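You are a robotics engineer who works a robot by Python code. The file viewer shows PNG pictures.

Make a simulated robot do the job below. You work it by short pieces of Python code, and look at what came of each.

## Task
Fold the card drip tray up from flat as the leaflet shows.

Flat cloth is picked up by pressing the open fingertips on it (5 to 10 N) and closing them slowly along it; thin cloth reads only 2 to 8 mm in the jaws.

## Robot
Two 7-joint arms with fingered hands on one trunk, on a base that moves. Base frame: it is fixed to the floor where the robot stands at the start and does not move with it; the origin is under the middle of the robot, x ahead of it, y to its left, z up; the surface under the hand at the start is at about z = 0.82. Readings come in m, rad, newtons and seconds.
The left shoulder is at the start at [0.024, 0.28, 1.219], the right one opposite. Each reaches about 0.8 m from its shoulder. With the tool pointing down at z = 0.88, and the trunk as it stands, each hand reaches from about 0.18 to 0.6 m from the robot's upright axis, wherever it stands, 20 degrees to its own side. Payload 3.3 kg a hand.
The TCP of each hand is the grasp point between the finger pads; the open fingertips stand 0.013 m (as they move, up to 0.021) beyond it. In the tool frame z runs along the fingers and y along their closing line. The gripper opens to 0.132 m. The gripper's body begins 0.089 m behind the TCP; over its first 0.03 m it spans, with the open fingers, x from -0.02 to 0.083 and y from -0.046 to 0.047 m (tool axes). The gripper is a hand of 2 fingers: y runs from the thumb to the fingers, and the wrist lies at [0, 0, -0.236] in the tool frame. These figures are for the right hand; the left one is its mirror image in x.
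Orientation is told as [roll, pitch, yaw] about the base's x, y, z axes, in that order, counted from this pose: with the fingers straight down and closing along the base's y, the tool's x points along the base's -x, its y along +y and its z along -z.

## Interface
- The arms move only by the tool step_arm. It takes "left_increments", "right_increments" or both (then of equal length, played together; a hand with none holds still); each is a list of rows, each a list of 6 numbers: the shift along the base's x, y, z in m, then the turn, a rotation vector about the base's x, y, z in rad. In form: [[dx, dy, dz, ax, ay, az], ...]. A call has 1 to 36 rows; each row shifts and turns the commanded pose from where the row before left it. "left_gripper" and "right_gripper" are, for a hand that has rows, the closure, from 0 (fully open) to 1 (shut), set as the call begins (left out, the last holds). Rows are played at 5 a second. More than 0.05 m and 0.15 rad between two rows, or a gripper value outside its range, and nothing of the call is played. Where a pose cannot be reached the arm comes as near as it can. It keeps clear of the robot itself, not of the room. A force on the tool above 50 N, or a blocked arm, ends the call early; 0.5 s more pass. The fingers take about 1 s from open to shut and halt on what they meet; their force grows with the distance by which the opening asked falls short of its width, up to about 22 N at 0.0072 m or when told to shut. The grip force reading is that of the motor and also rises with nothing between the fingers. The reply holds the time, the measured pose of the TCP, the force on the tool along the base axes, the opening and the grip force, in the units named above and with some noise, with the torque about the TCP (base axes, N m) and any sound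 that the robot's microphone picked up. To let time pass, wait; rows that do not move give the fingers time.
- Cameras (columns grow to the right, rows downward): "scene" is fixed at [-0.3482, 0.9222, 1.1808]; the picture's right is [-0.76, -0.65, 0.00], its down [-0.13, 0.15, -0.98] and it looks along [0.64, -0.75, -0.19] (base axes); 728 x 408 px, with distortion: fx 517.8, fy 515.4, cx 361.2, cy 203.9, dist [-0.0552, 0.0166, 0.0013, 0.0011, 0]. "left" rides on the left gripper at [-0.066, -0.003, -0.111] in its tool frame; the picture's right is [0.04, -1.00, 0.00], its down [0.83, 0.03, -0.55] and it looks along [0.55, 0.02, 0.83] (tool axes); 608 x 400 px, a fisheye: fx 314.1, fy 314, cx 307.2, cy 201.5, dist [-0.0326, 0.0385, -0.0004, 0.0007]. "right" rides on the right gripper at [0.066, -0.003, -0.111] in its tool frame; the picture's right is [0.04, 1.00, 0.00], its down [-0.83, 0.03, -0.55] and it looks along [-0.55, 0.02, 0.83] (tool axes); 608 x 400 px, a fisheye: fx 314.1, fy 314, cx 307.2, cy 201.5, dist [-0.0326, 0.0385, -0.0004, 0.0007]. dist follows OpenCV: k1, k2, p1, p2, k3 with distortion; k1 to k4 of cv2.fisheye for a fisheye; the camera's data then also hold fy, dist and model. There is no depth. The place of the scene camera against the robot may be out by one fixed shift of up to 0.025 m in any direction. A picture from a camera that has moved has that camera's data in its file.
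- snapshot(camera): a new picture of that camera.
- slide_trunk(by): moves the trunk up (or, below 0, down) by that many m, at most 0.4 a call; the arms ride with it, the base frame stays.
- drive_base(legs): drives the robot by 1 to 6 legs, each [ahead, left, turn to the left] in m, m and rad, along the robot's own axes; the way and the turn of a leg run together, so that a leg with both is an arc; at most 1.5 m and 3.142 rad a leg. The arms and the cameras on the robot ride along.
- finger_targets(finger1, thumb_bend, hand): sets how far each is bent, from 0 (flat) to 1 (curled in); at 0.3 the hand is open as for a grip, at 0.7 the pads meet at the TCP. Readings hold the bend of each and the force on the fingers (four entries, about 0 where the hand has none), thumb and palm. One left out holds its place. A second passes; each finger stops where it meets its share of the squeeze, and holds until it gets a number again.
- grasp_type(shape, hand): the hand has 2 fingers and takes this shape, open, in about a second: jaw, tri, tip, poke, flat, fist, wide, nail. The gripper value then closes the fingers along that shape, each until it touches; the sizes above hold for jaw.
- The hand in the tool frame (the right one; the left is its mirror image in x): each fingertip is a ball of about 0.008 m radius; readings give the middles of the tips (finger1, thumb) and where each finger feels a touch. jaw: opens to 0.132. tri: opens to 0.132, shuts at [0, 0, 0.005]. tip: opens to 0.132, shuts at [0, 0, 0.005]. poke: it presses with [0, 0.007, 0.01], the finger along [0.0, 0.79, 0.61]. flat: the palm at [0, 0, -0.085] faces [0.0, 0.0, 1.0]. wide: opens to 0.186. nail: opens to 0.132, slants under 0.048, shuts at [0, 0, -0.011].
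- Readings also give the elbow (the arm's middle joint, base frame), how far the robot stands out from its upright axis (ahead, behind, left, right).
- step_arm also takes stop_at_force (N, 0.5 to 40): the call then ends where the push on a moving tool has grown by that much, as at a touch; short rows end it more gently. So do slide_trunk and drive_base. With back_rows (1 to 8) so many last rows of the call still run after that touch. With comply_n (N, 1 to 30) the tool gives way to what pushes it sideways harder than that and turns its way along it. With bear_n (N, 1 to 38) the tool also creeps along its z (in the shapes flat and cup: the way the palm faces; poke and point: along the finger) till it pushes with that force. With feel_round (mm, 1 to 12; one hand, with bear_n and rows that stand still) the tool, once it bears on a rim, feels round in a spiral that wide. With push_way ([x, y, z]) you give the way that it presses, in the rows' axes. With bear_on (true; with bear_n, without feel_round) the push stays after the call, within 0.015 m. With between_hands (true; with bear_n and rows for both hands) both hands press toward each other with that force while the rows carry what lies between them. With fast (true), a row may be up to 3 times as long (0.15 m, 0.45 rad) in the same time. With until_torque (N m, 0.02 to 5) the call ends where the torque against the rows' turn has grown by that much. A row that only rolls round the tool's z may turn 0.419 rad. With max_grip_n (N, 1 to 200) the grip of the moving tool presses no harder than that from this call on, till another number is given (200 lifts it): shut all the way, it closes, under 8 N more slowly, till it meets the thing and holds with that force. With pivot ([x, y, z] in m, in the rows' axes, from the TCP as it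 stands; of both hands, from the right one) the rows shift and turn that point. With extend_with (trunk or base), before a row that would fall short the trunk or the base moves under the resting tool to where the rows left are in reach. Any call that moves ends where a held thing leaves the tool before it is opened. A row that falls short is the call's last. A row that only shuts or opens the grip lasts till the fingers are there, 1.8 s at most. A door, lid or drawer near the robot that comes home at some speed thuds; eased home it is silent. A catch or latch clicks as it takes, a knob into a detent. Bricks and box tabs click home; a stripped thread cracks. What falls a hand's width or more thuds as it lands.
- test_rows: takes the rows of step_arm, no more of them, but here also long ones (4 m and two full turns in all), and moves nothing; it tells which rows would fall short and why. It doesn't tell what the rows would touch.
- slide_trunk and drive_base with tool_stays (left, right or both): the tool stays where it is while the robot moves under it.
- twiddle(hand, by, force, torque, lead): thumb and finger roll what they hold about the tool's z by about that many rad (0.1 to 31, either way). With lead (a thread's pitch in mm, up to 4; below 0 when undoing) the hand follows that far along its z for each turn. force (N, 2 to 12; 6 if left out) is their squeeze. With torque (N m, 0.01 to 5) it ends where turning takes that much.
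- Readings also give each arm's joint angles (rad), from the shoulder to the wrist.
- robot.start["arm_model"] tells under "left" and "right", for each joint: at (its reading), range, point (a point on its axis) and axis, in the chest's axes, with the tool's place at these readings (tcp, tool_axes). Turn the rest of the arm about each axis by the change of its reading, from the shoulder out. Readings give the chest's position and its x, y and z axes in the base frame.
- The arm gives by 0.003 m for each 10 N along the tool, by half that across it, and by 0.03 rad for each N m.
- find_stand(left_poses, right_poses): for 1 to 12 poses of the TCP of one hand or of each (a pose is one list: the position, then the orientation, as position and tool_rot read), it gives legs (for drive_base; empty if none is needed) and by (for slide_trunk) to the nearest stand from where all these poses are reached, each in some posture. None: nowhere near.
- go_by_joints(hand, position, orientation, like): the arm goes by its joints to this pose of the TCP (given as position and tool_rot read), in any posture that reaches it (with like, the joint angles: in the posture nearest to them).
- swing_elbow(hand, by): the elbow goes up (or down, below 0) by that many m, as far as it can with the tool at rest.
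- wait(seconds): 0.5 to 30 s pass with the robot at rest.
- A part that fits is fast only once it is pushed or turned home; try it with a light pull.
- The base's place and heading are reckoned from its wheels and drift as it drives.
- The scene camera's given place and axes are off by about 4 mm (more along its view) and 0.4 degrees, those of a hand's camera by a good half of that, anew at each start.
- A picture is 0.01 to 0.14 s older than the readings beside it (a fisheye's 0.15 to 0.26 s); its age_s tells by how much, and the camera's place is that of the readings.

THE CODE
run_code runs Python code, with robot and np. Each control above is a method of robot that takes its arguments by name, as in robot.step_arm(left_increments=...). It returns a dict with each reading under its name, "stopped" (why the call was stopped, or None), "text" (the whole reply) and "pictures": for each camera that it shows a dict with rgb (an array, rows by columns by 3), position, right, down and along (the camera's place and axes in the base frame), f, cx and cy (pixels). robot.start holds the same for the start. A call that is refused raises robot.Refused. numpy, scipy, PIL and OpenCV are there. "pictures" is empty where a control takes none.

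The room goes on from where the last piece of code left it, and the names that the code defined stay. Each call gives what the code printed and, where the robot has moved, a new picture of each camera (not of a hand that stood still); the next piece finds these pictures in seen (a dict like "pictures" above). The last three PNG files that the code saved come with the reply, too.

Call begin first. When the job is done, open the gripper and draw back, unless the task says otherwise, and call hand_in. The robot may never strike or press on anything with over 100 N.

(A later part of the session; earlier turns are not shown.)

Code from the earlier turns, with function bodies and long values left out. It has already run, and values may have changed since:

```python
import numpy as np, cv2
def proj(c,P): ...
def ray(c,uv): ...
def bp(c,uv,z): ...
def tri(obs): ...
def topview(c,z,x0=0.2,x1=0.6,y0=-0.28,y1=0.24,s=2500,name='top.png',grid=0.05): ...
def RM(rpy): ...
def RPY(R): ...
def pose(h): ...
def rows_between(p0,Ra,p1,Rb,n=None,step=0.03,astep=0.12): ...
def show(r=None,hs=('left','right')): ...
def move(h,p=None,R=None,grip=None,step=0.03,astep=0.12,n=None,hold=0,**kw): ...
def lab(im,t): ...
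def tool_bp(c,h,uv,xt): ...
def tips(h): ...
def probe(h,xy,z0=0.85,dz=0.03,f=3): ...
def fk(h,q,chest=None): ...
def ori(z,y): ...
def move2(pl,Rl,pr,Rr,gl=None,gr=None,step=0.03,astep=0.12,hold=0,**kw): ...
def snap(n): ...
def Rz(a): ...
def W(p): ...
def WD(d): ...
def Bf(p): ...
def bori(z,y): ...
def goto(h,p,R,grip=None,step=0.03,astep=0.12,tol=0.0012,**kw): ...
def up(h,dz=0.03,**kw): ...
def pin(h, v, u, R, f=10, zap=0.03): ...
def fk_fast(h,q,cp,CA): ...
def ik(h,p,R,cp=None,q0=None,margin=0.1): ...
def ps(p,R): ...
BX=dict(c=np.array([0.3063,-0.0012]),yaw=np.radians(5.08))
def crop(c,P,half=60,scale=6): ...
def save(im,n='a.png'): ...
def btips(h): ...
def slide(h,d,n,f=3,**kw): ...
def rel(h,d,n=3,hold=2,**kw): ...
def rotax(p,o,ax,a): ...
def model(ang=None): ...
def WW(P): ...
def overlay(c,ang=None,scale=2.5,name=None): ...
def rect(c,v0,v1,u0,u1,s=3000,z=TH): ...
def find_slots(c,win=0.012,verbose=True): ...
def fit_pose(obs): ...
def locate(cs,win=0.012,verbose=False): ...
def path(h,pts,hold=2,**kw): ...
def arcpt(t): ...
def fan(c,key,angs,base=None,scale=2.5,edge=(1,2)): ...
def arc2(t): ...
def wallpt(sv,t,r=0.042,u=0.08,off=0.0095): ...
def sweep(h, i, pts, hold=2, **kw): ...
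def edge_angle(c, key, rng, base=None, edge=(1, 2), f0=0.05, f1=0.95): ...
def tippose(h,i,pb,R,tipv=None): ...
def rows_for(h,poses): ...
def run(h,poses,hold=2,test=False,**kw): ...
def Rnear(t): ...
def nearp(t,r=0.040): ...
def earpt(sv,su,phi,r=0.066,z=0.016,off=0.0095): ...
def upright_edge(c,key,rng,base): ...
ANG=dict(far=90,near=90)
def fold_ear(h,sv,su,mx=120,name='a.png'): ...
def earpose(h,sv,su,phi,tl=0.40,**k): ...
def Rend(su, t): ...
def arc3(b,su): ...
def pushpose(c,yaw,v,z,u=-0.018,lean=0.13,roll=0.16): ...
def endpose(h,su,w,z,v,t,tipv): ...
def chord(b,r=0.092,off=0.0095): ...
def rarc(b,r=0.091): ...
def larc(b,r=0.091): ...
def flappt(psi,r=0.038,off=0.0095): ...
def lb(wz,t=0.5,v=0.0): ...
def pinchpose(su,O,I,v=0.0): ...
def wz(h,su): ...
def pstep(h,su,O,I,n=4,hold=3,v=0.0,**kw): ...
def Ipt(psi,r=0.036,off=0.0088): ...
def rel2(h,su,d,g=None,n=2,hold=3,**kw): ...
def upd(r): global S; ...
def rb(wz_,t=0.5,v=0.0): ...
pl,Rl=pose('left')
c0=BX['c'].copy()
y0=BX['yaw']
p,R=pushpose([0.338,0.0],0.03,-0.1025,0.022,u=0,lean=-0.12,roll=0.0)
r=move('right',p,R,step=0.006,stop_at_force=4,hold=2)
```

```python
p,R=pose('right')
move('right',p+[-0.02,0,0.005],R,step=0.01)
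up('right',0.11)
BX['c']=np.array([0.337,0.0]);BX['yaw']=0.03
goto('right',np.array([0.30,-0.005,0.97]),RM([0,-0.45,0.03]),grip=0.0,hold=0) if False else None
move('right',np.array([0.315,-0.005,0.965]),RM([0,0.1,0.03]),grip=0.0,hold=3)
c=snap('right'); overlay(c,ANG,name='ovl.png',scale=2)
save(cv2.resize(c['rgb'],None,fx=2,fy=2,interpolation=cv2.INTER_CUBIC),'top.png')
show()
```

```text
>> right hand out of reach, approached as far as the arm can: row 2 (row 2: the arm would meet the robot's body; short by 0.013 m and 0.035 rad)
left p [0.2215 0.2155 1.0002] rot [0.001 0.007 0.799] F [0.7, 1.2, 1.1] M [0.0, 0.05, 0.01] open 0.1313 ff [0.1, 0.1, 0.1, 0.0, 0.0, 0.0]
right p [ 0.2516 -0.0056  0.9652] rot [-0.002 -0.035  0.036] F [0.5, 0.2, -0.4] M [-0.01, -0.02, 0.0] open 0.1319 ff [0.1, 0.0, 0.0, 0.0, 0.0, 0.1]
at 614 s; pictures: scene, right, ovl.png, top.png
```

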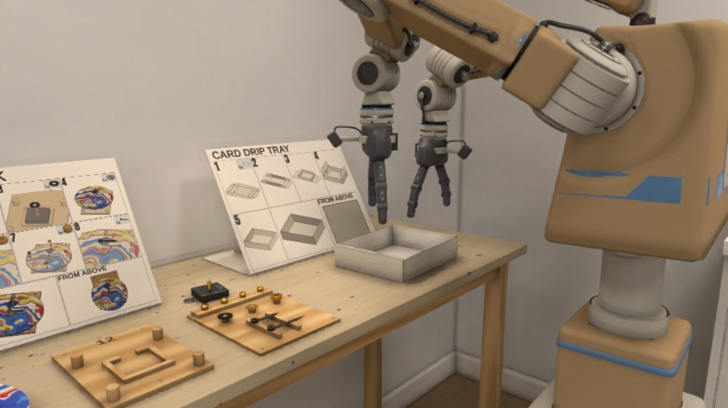

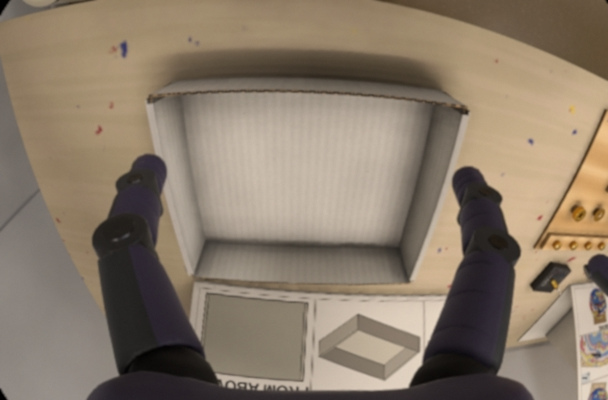

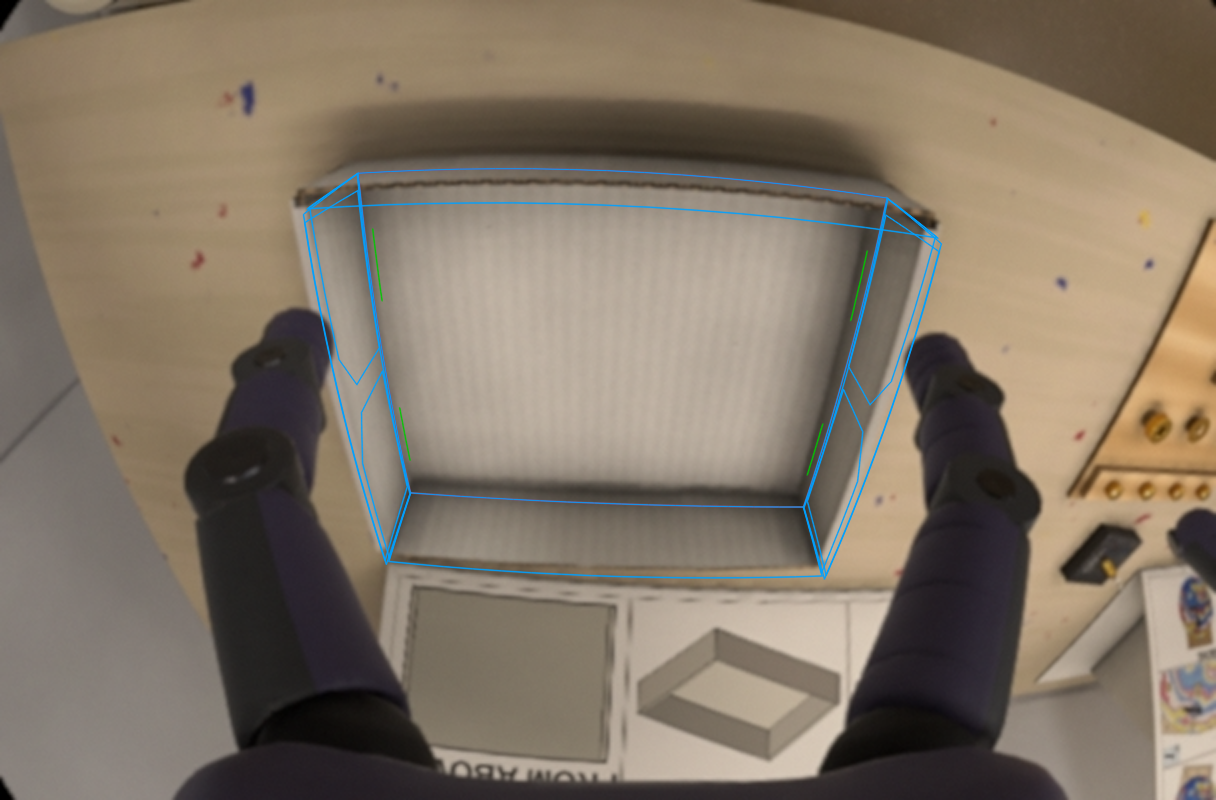

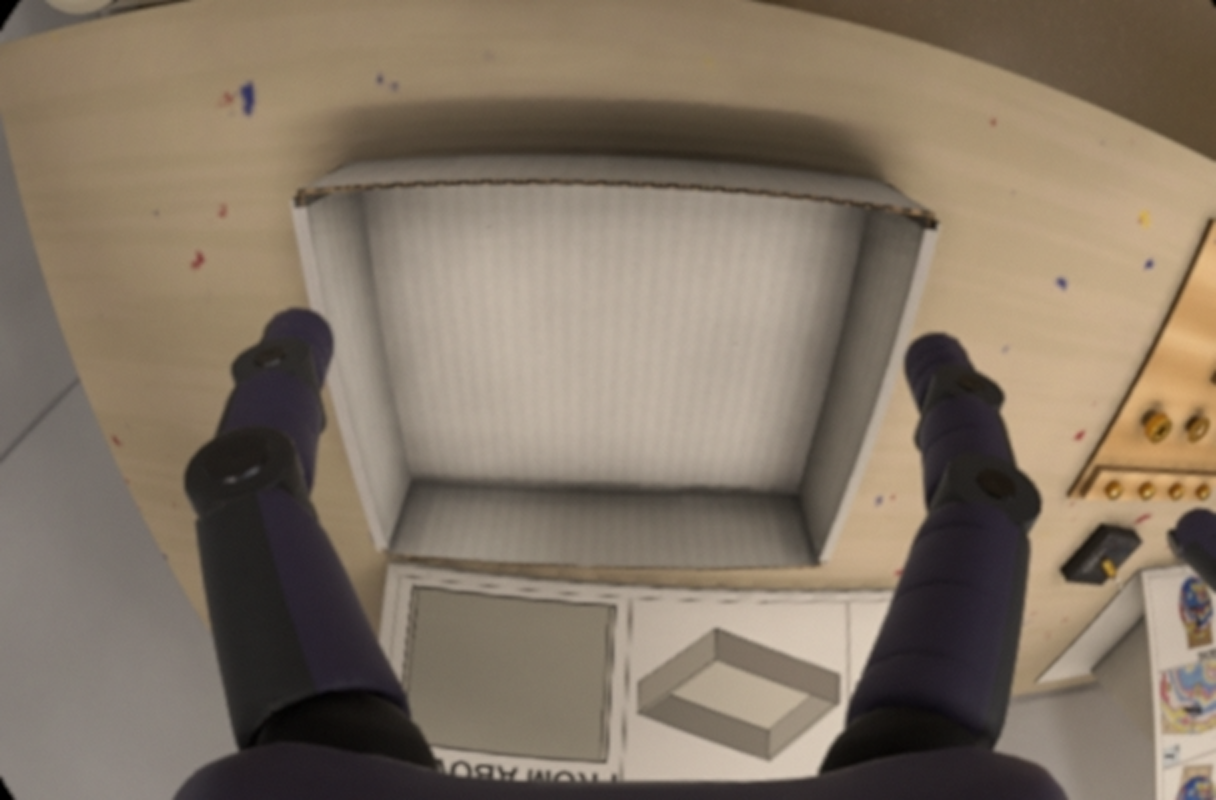

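```python
upd(robot.wait(seconds=8))
c=snap('right')
save(cv2.resize(c['rgb'],None,fx=2,fy=2,interpolation=cv2.INTER_CUBIC),'top.png')
move('right',np.array([0.17,-0.22,1.02]),RM([0,0,0.0]),grip=0.0,hold=1)
move('left',np.array([0.17,0.24,1.03]),RM([0,0,0.3]),grip=0.0,hold=1)
upd(robot.wait(seconds=5))
show()
c=snap('scene'); save(crop(c,W([0,0,0.02]),half=85,scale=6),'sc.png')
s0=robot.start['pictures']['scene']['rgb']
save(np.vstack([s0,c['rgb']]),'cmp.png')
```

```text
left p [0.1711 0.2415 1.0286] rot [ 0.003 -0.006  0.302] F [0.2, -0.5, -0.5] M [0.01, -0.01, 0.0] open 0.1313 ff [0.0, 0.1, 0.0, 0.0, 0.0, 0.0]
right p [ 0.1686 -0.2167  1.0201] rot [-0.002 -0.007 -0.001] F [0.4, -1.5, 0.8] M [0.01, -0.01, 0.0] open 0.1319 ff [0.0, 0.1, 0.1, 0.1, 0.0, 0.0]
at 632 s; pictures: scene, right, left, top.png, sc.png, cmp.png
```

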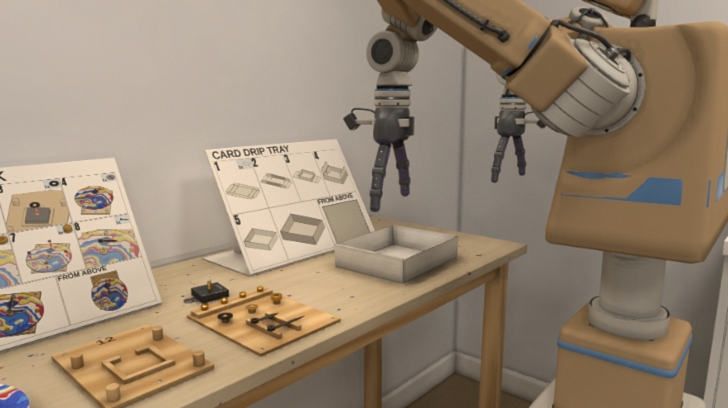

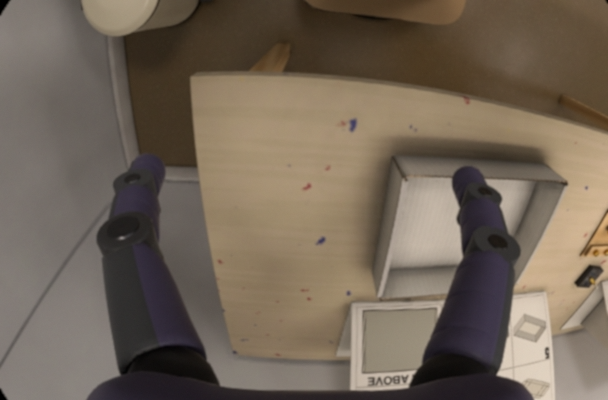

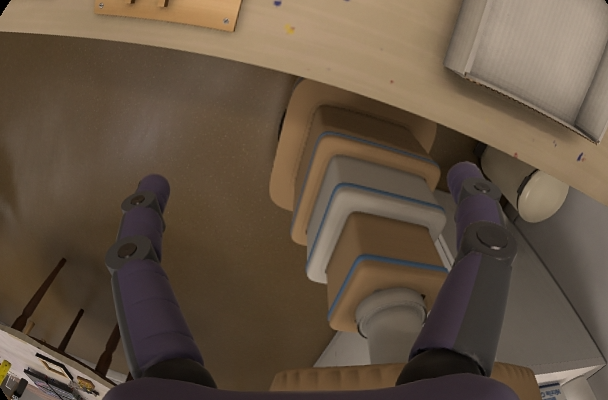

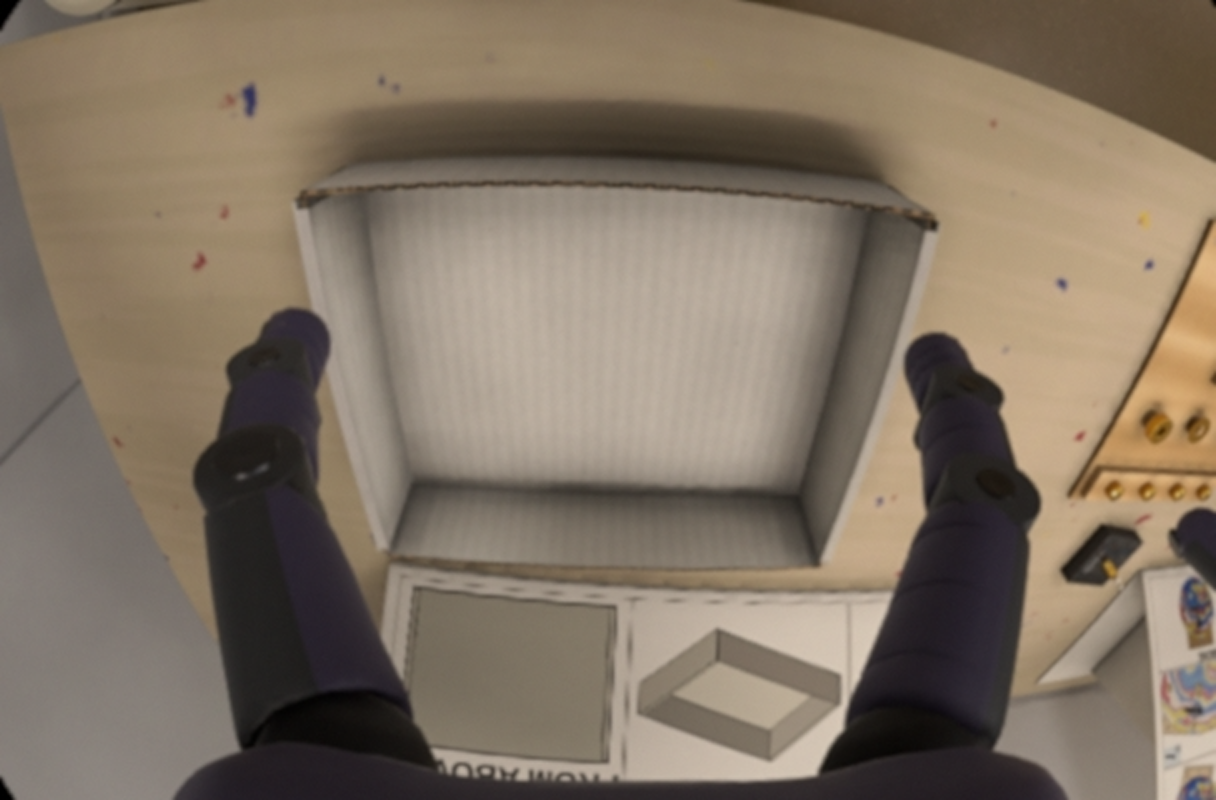

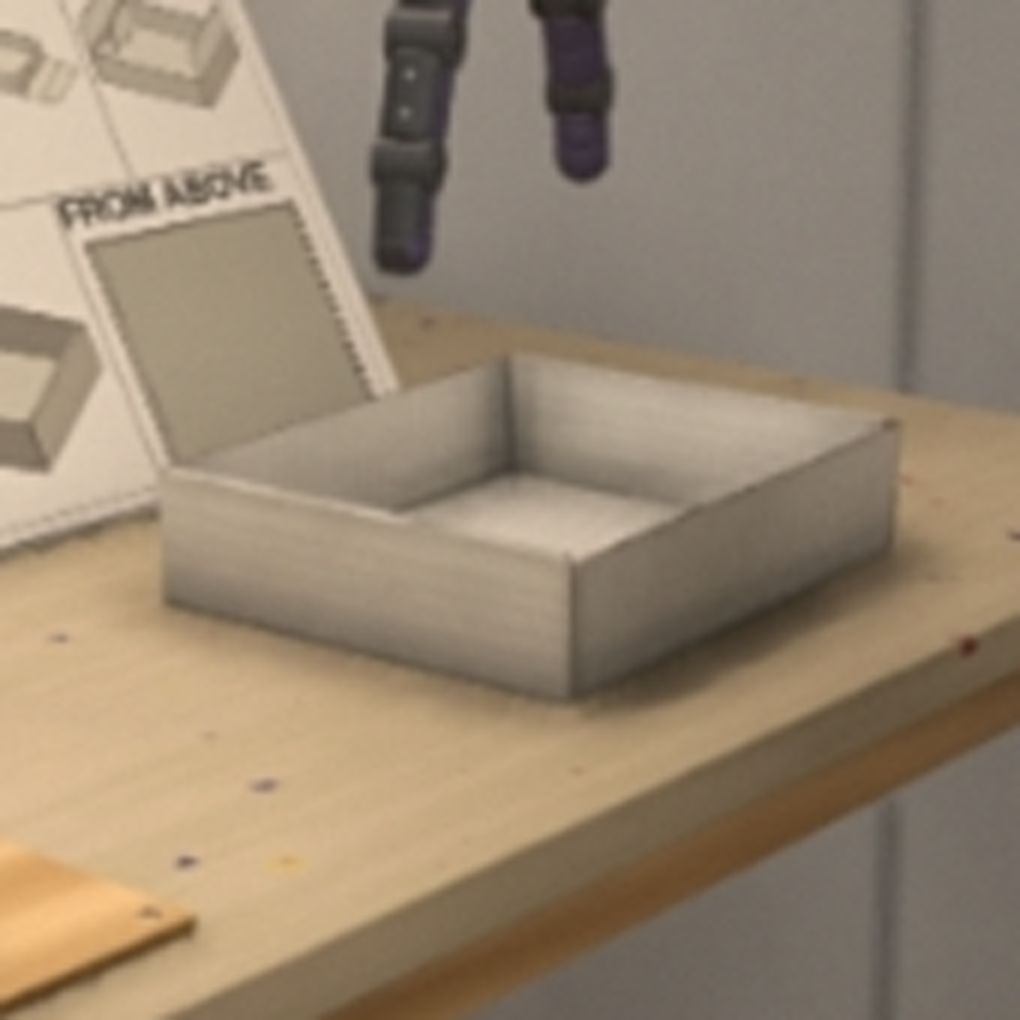

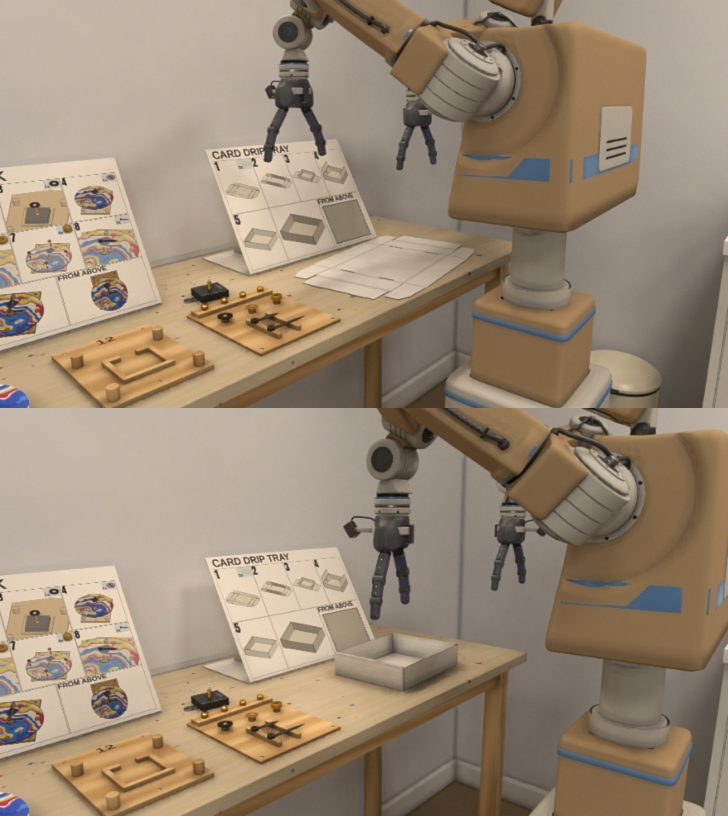

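Request:
hand_in()

```text
Handed in.
```

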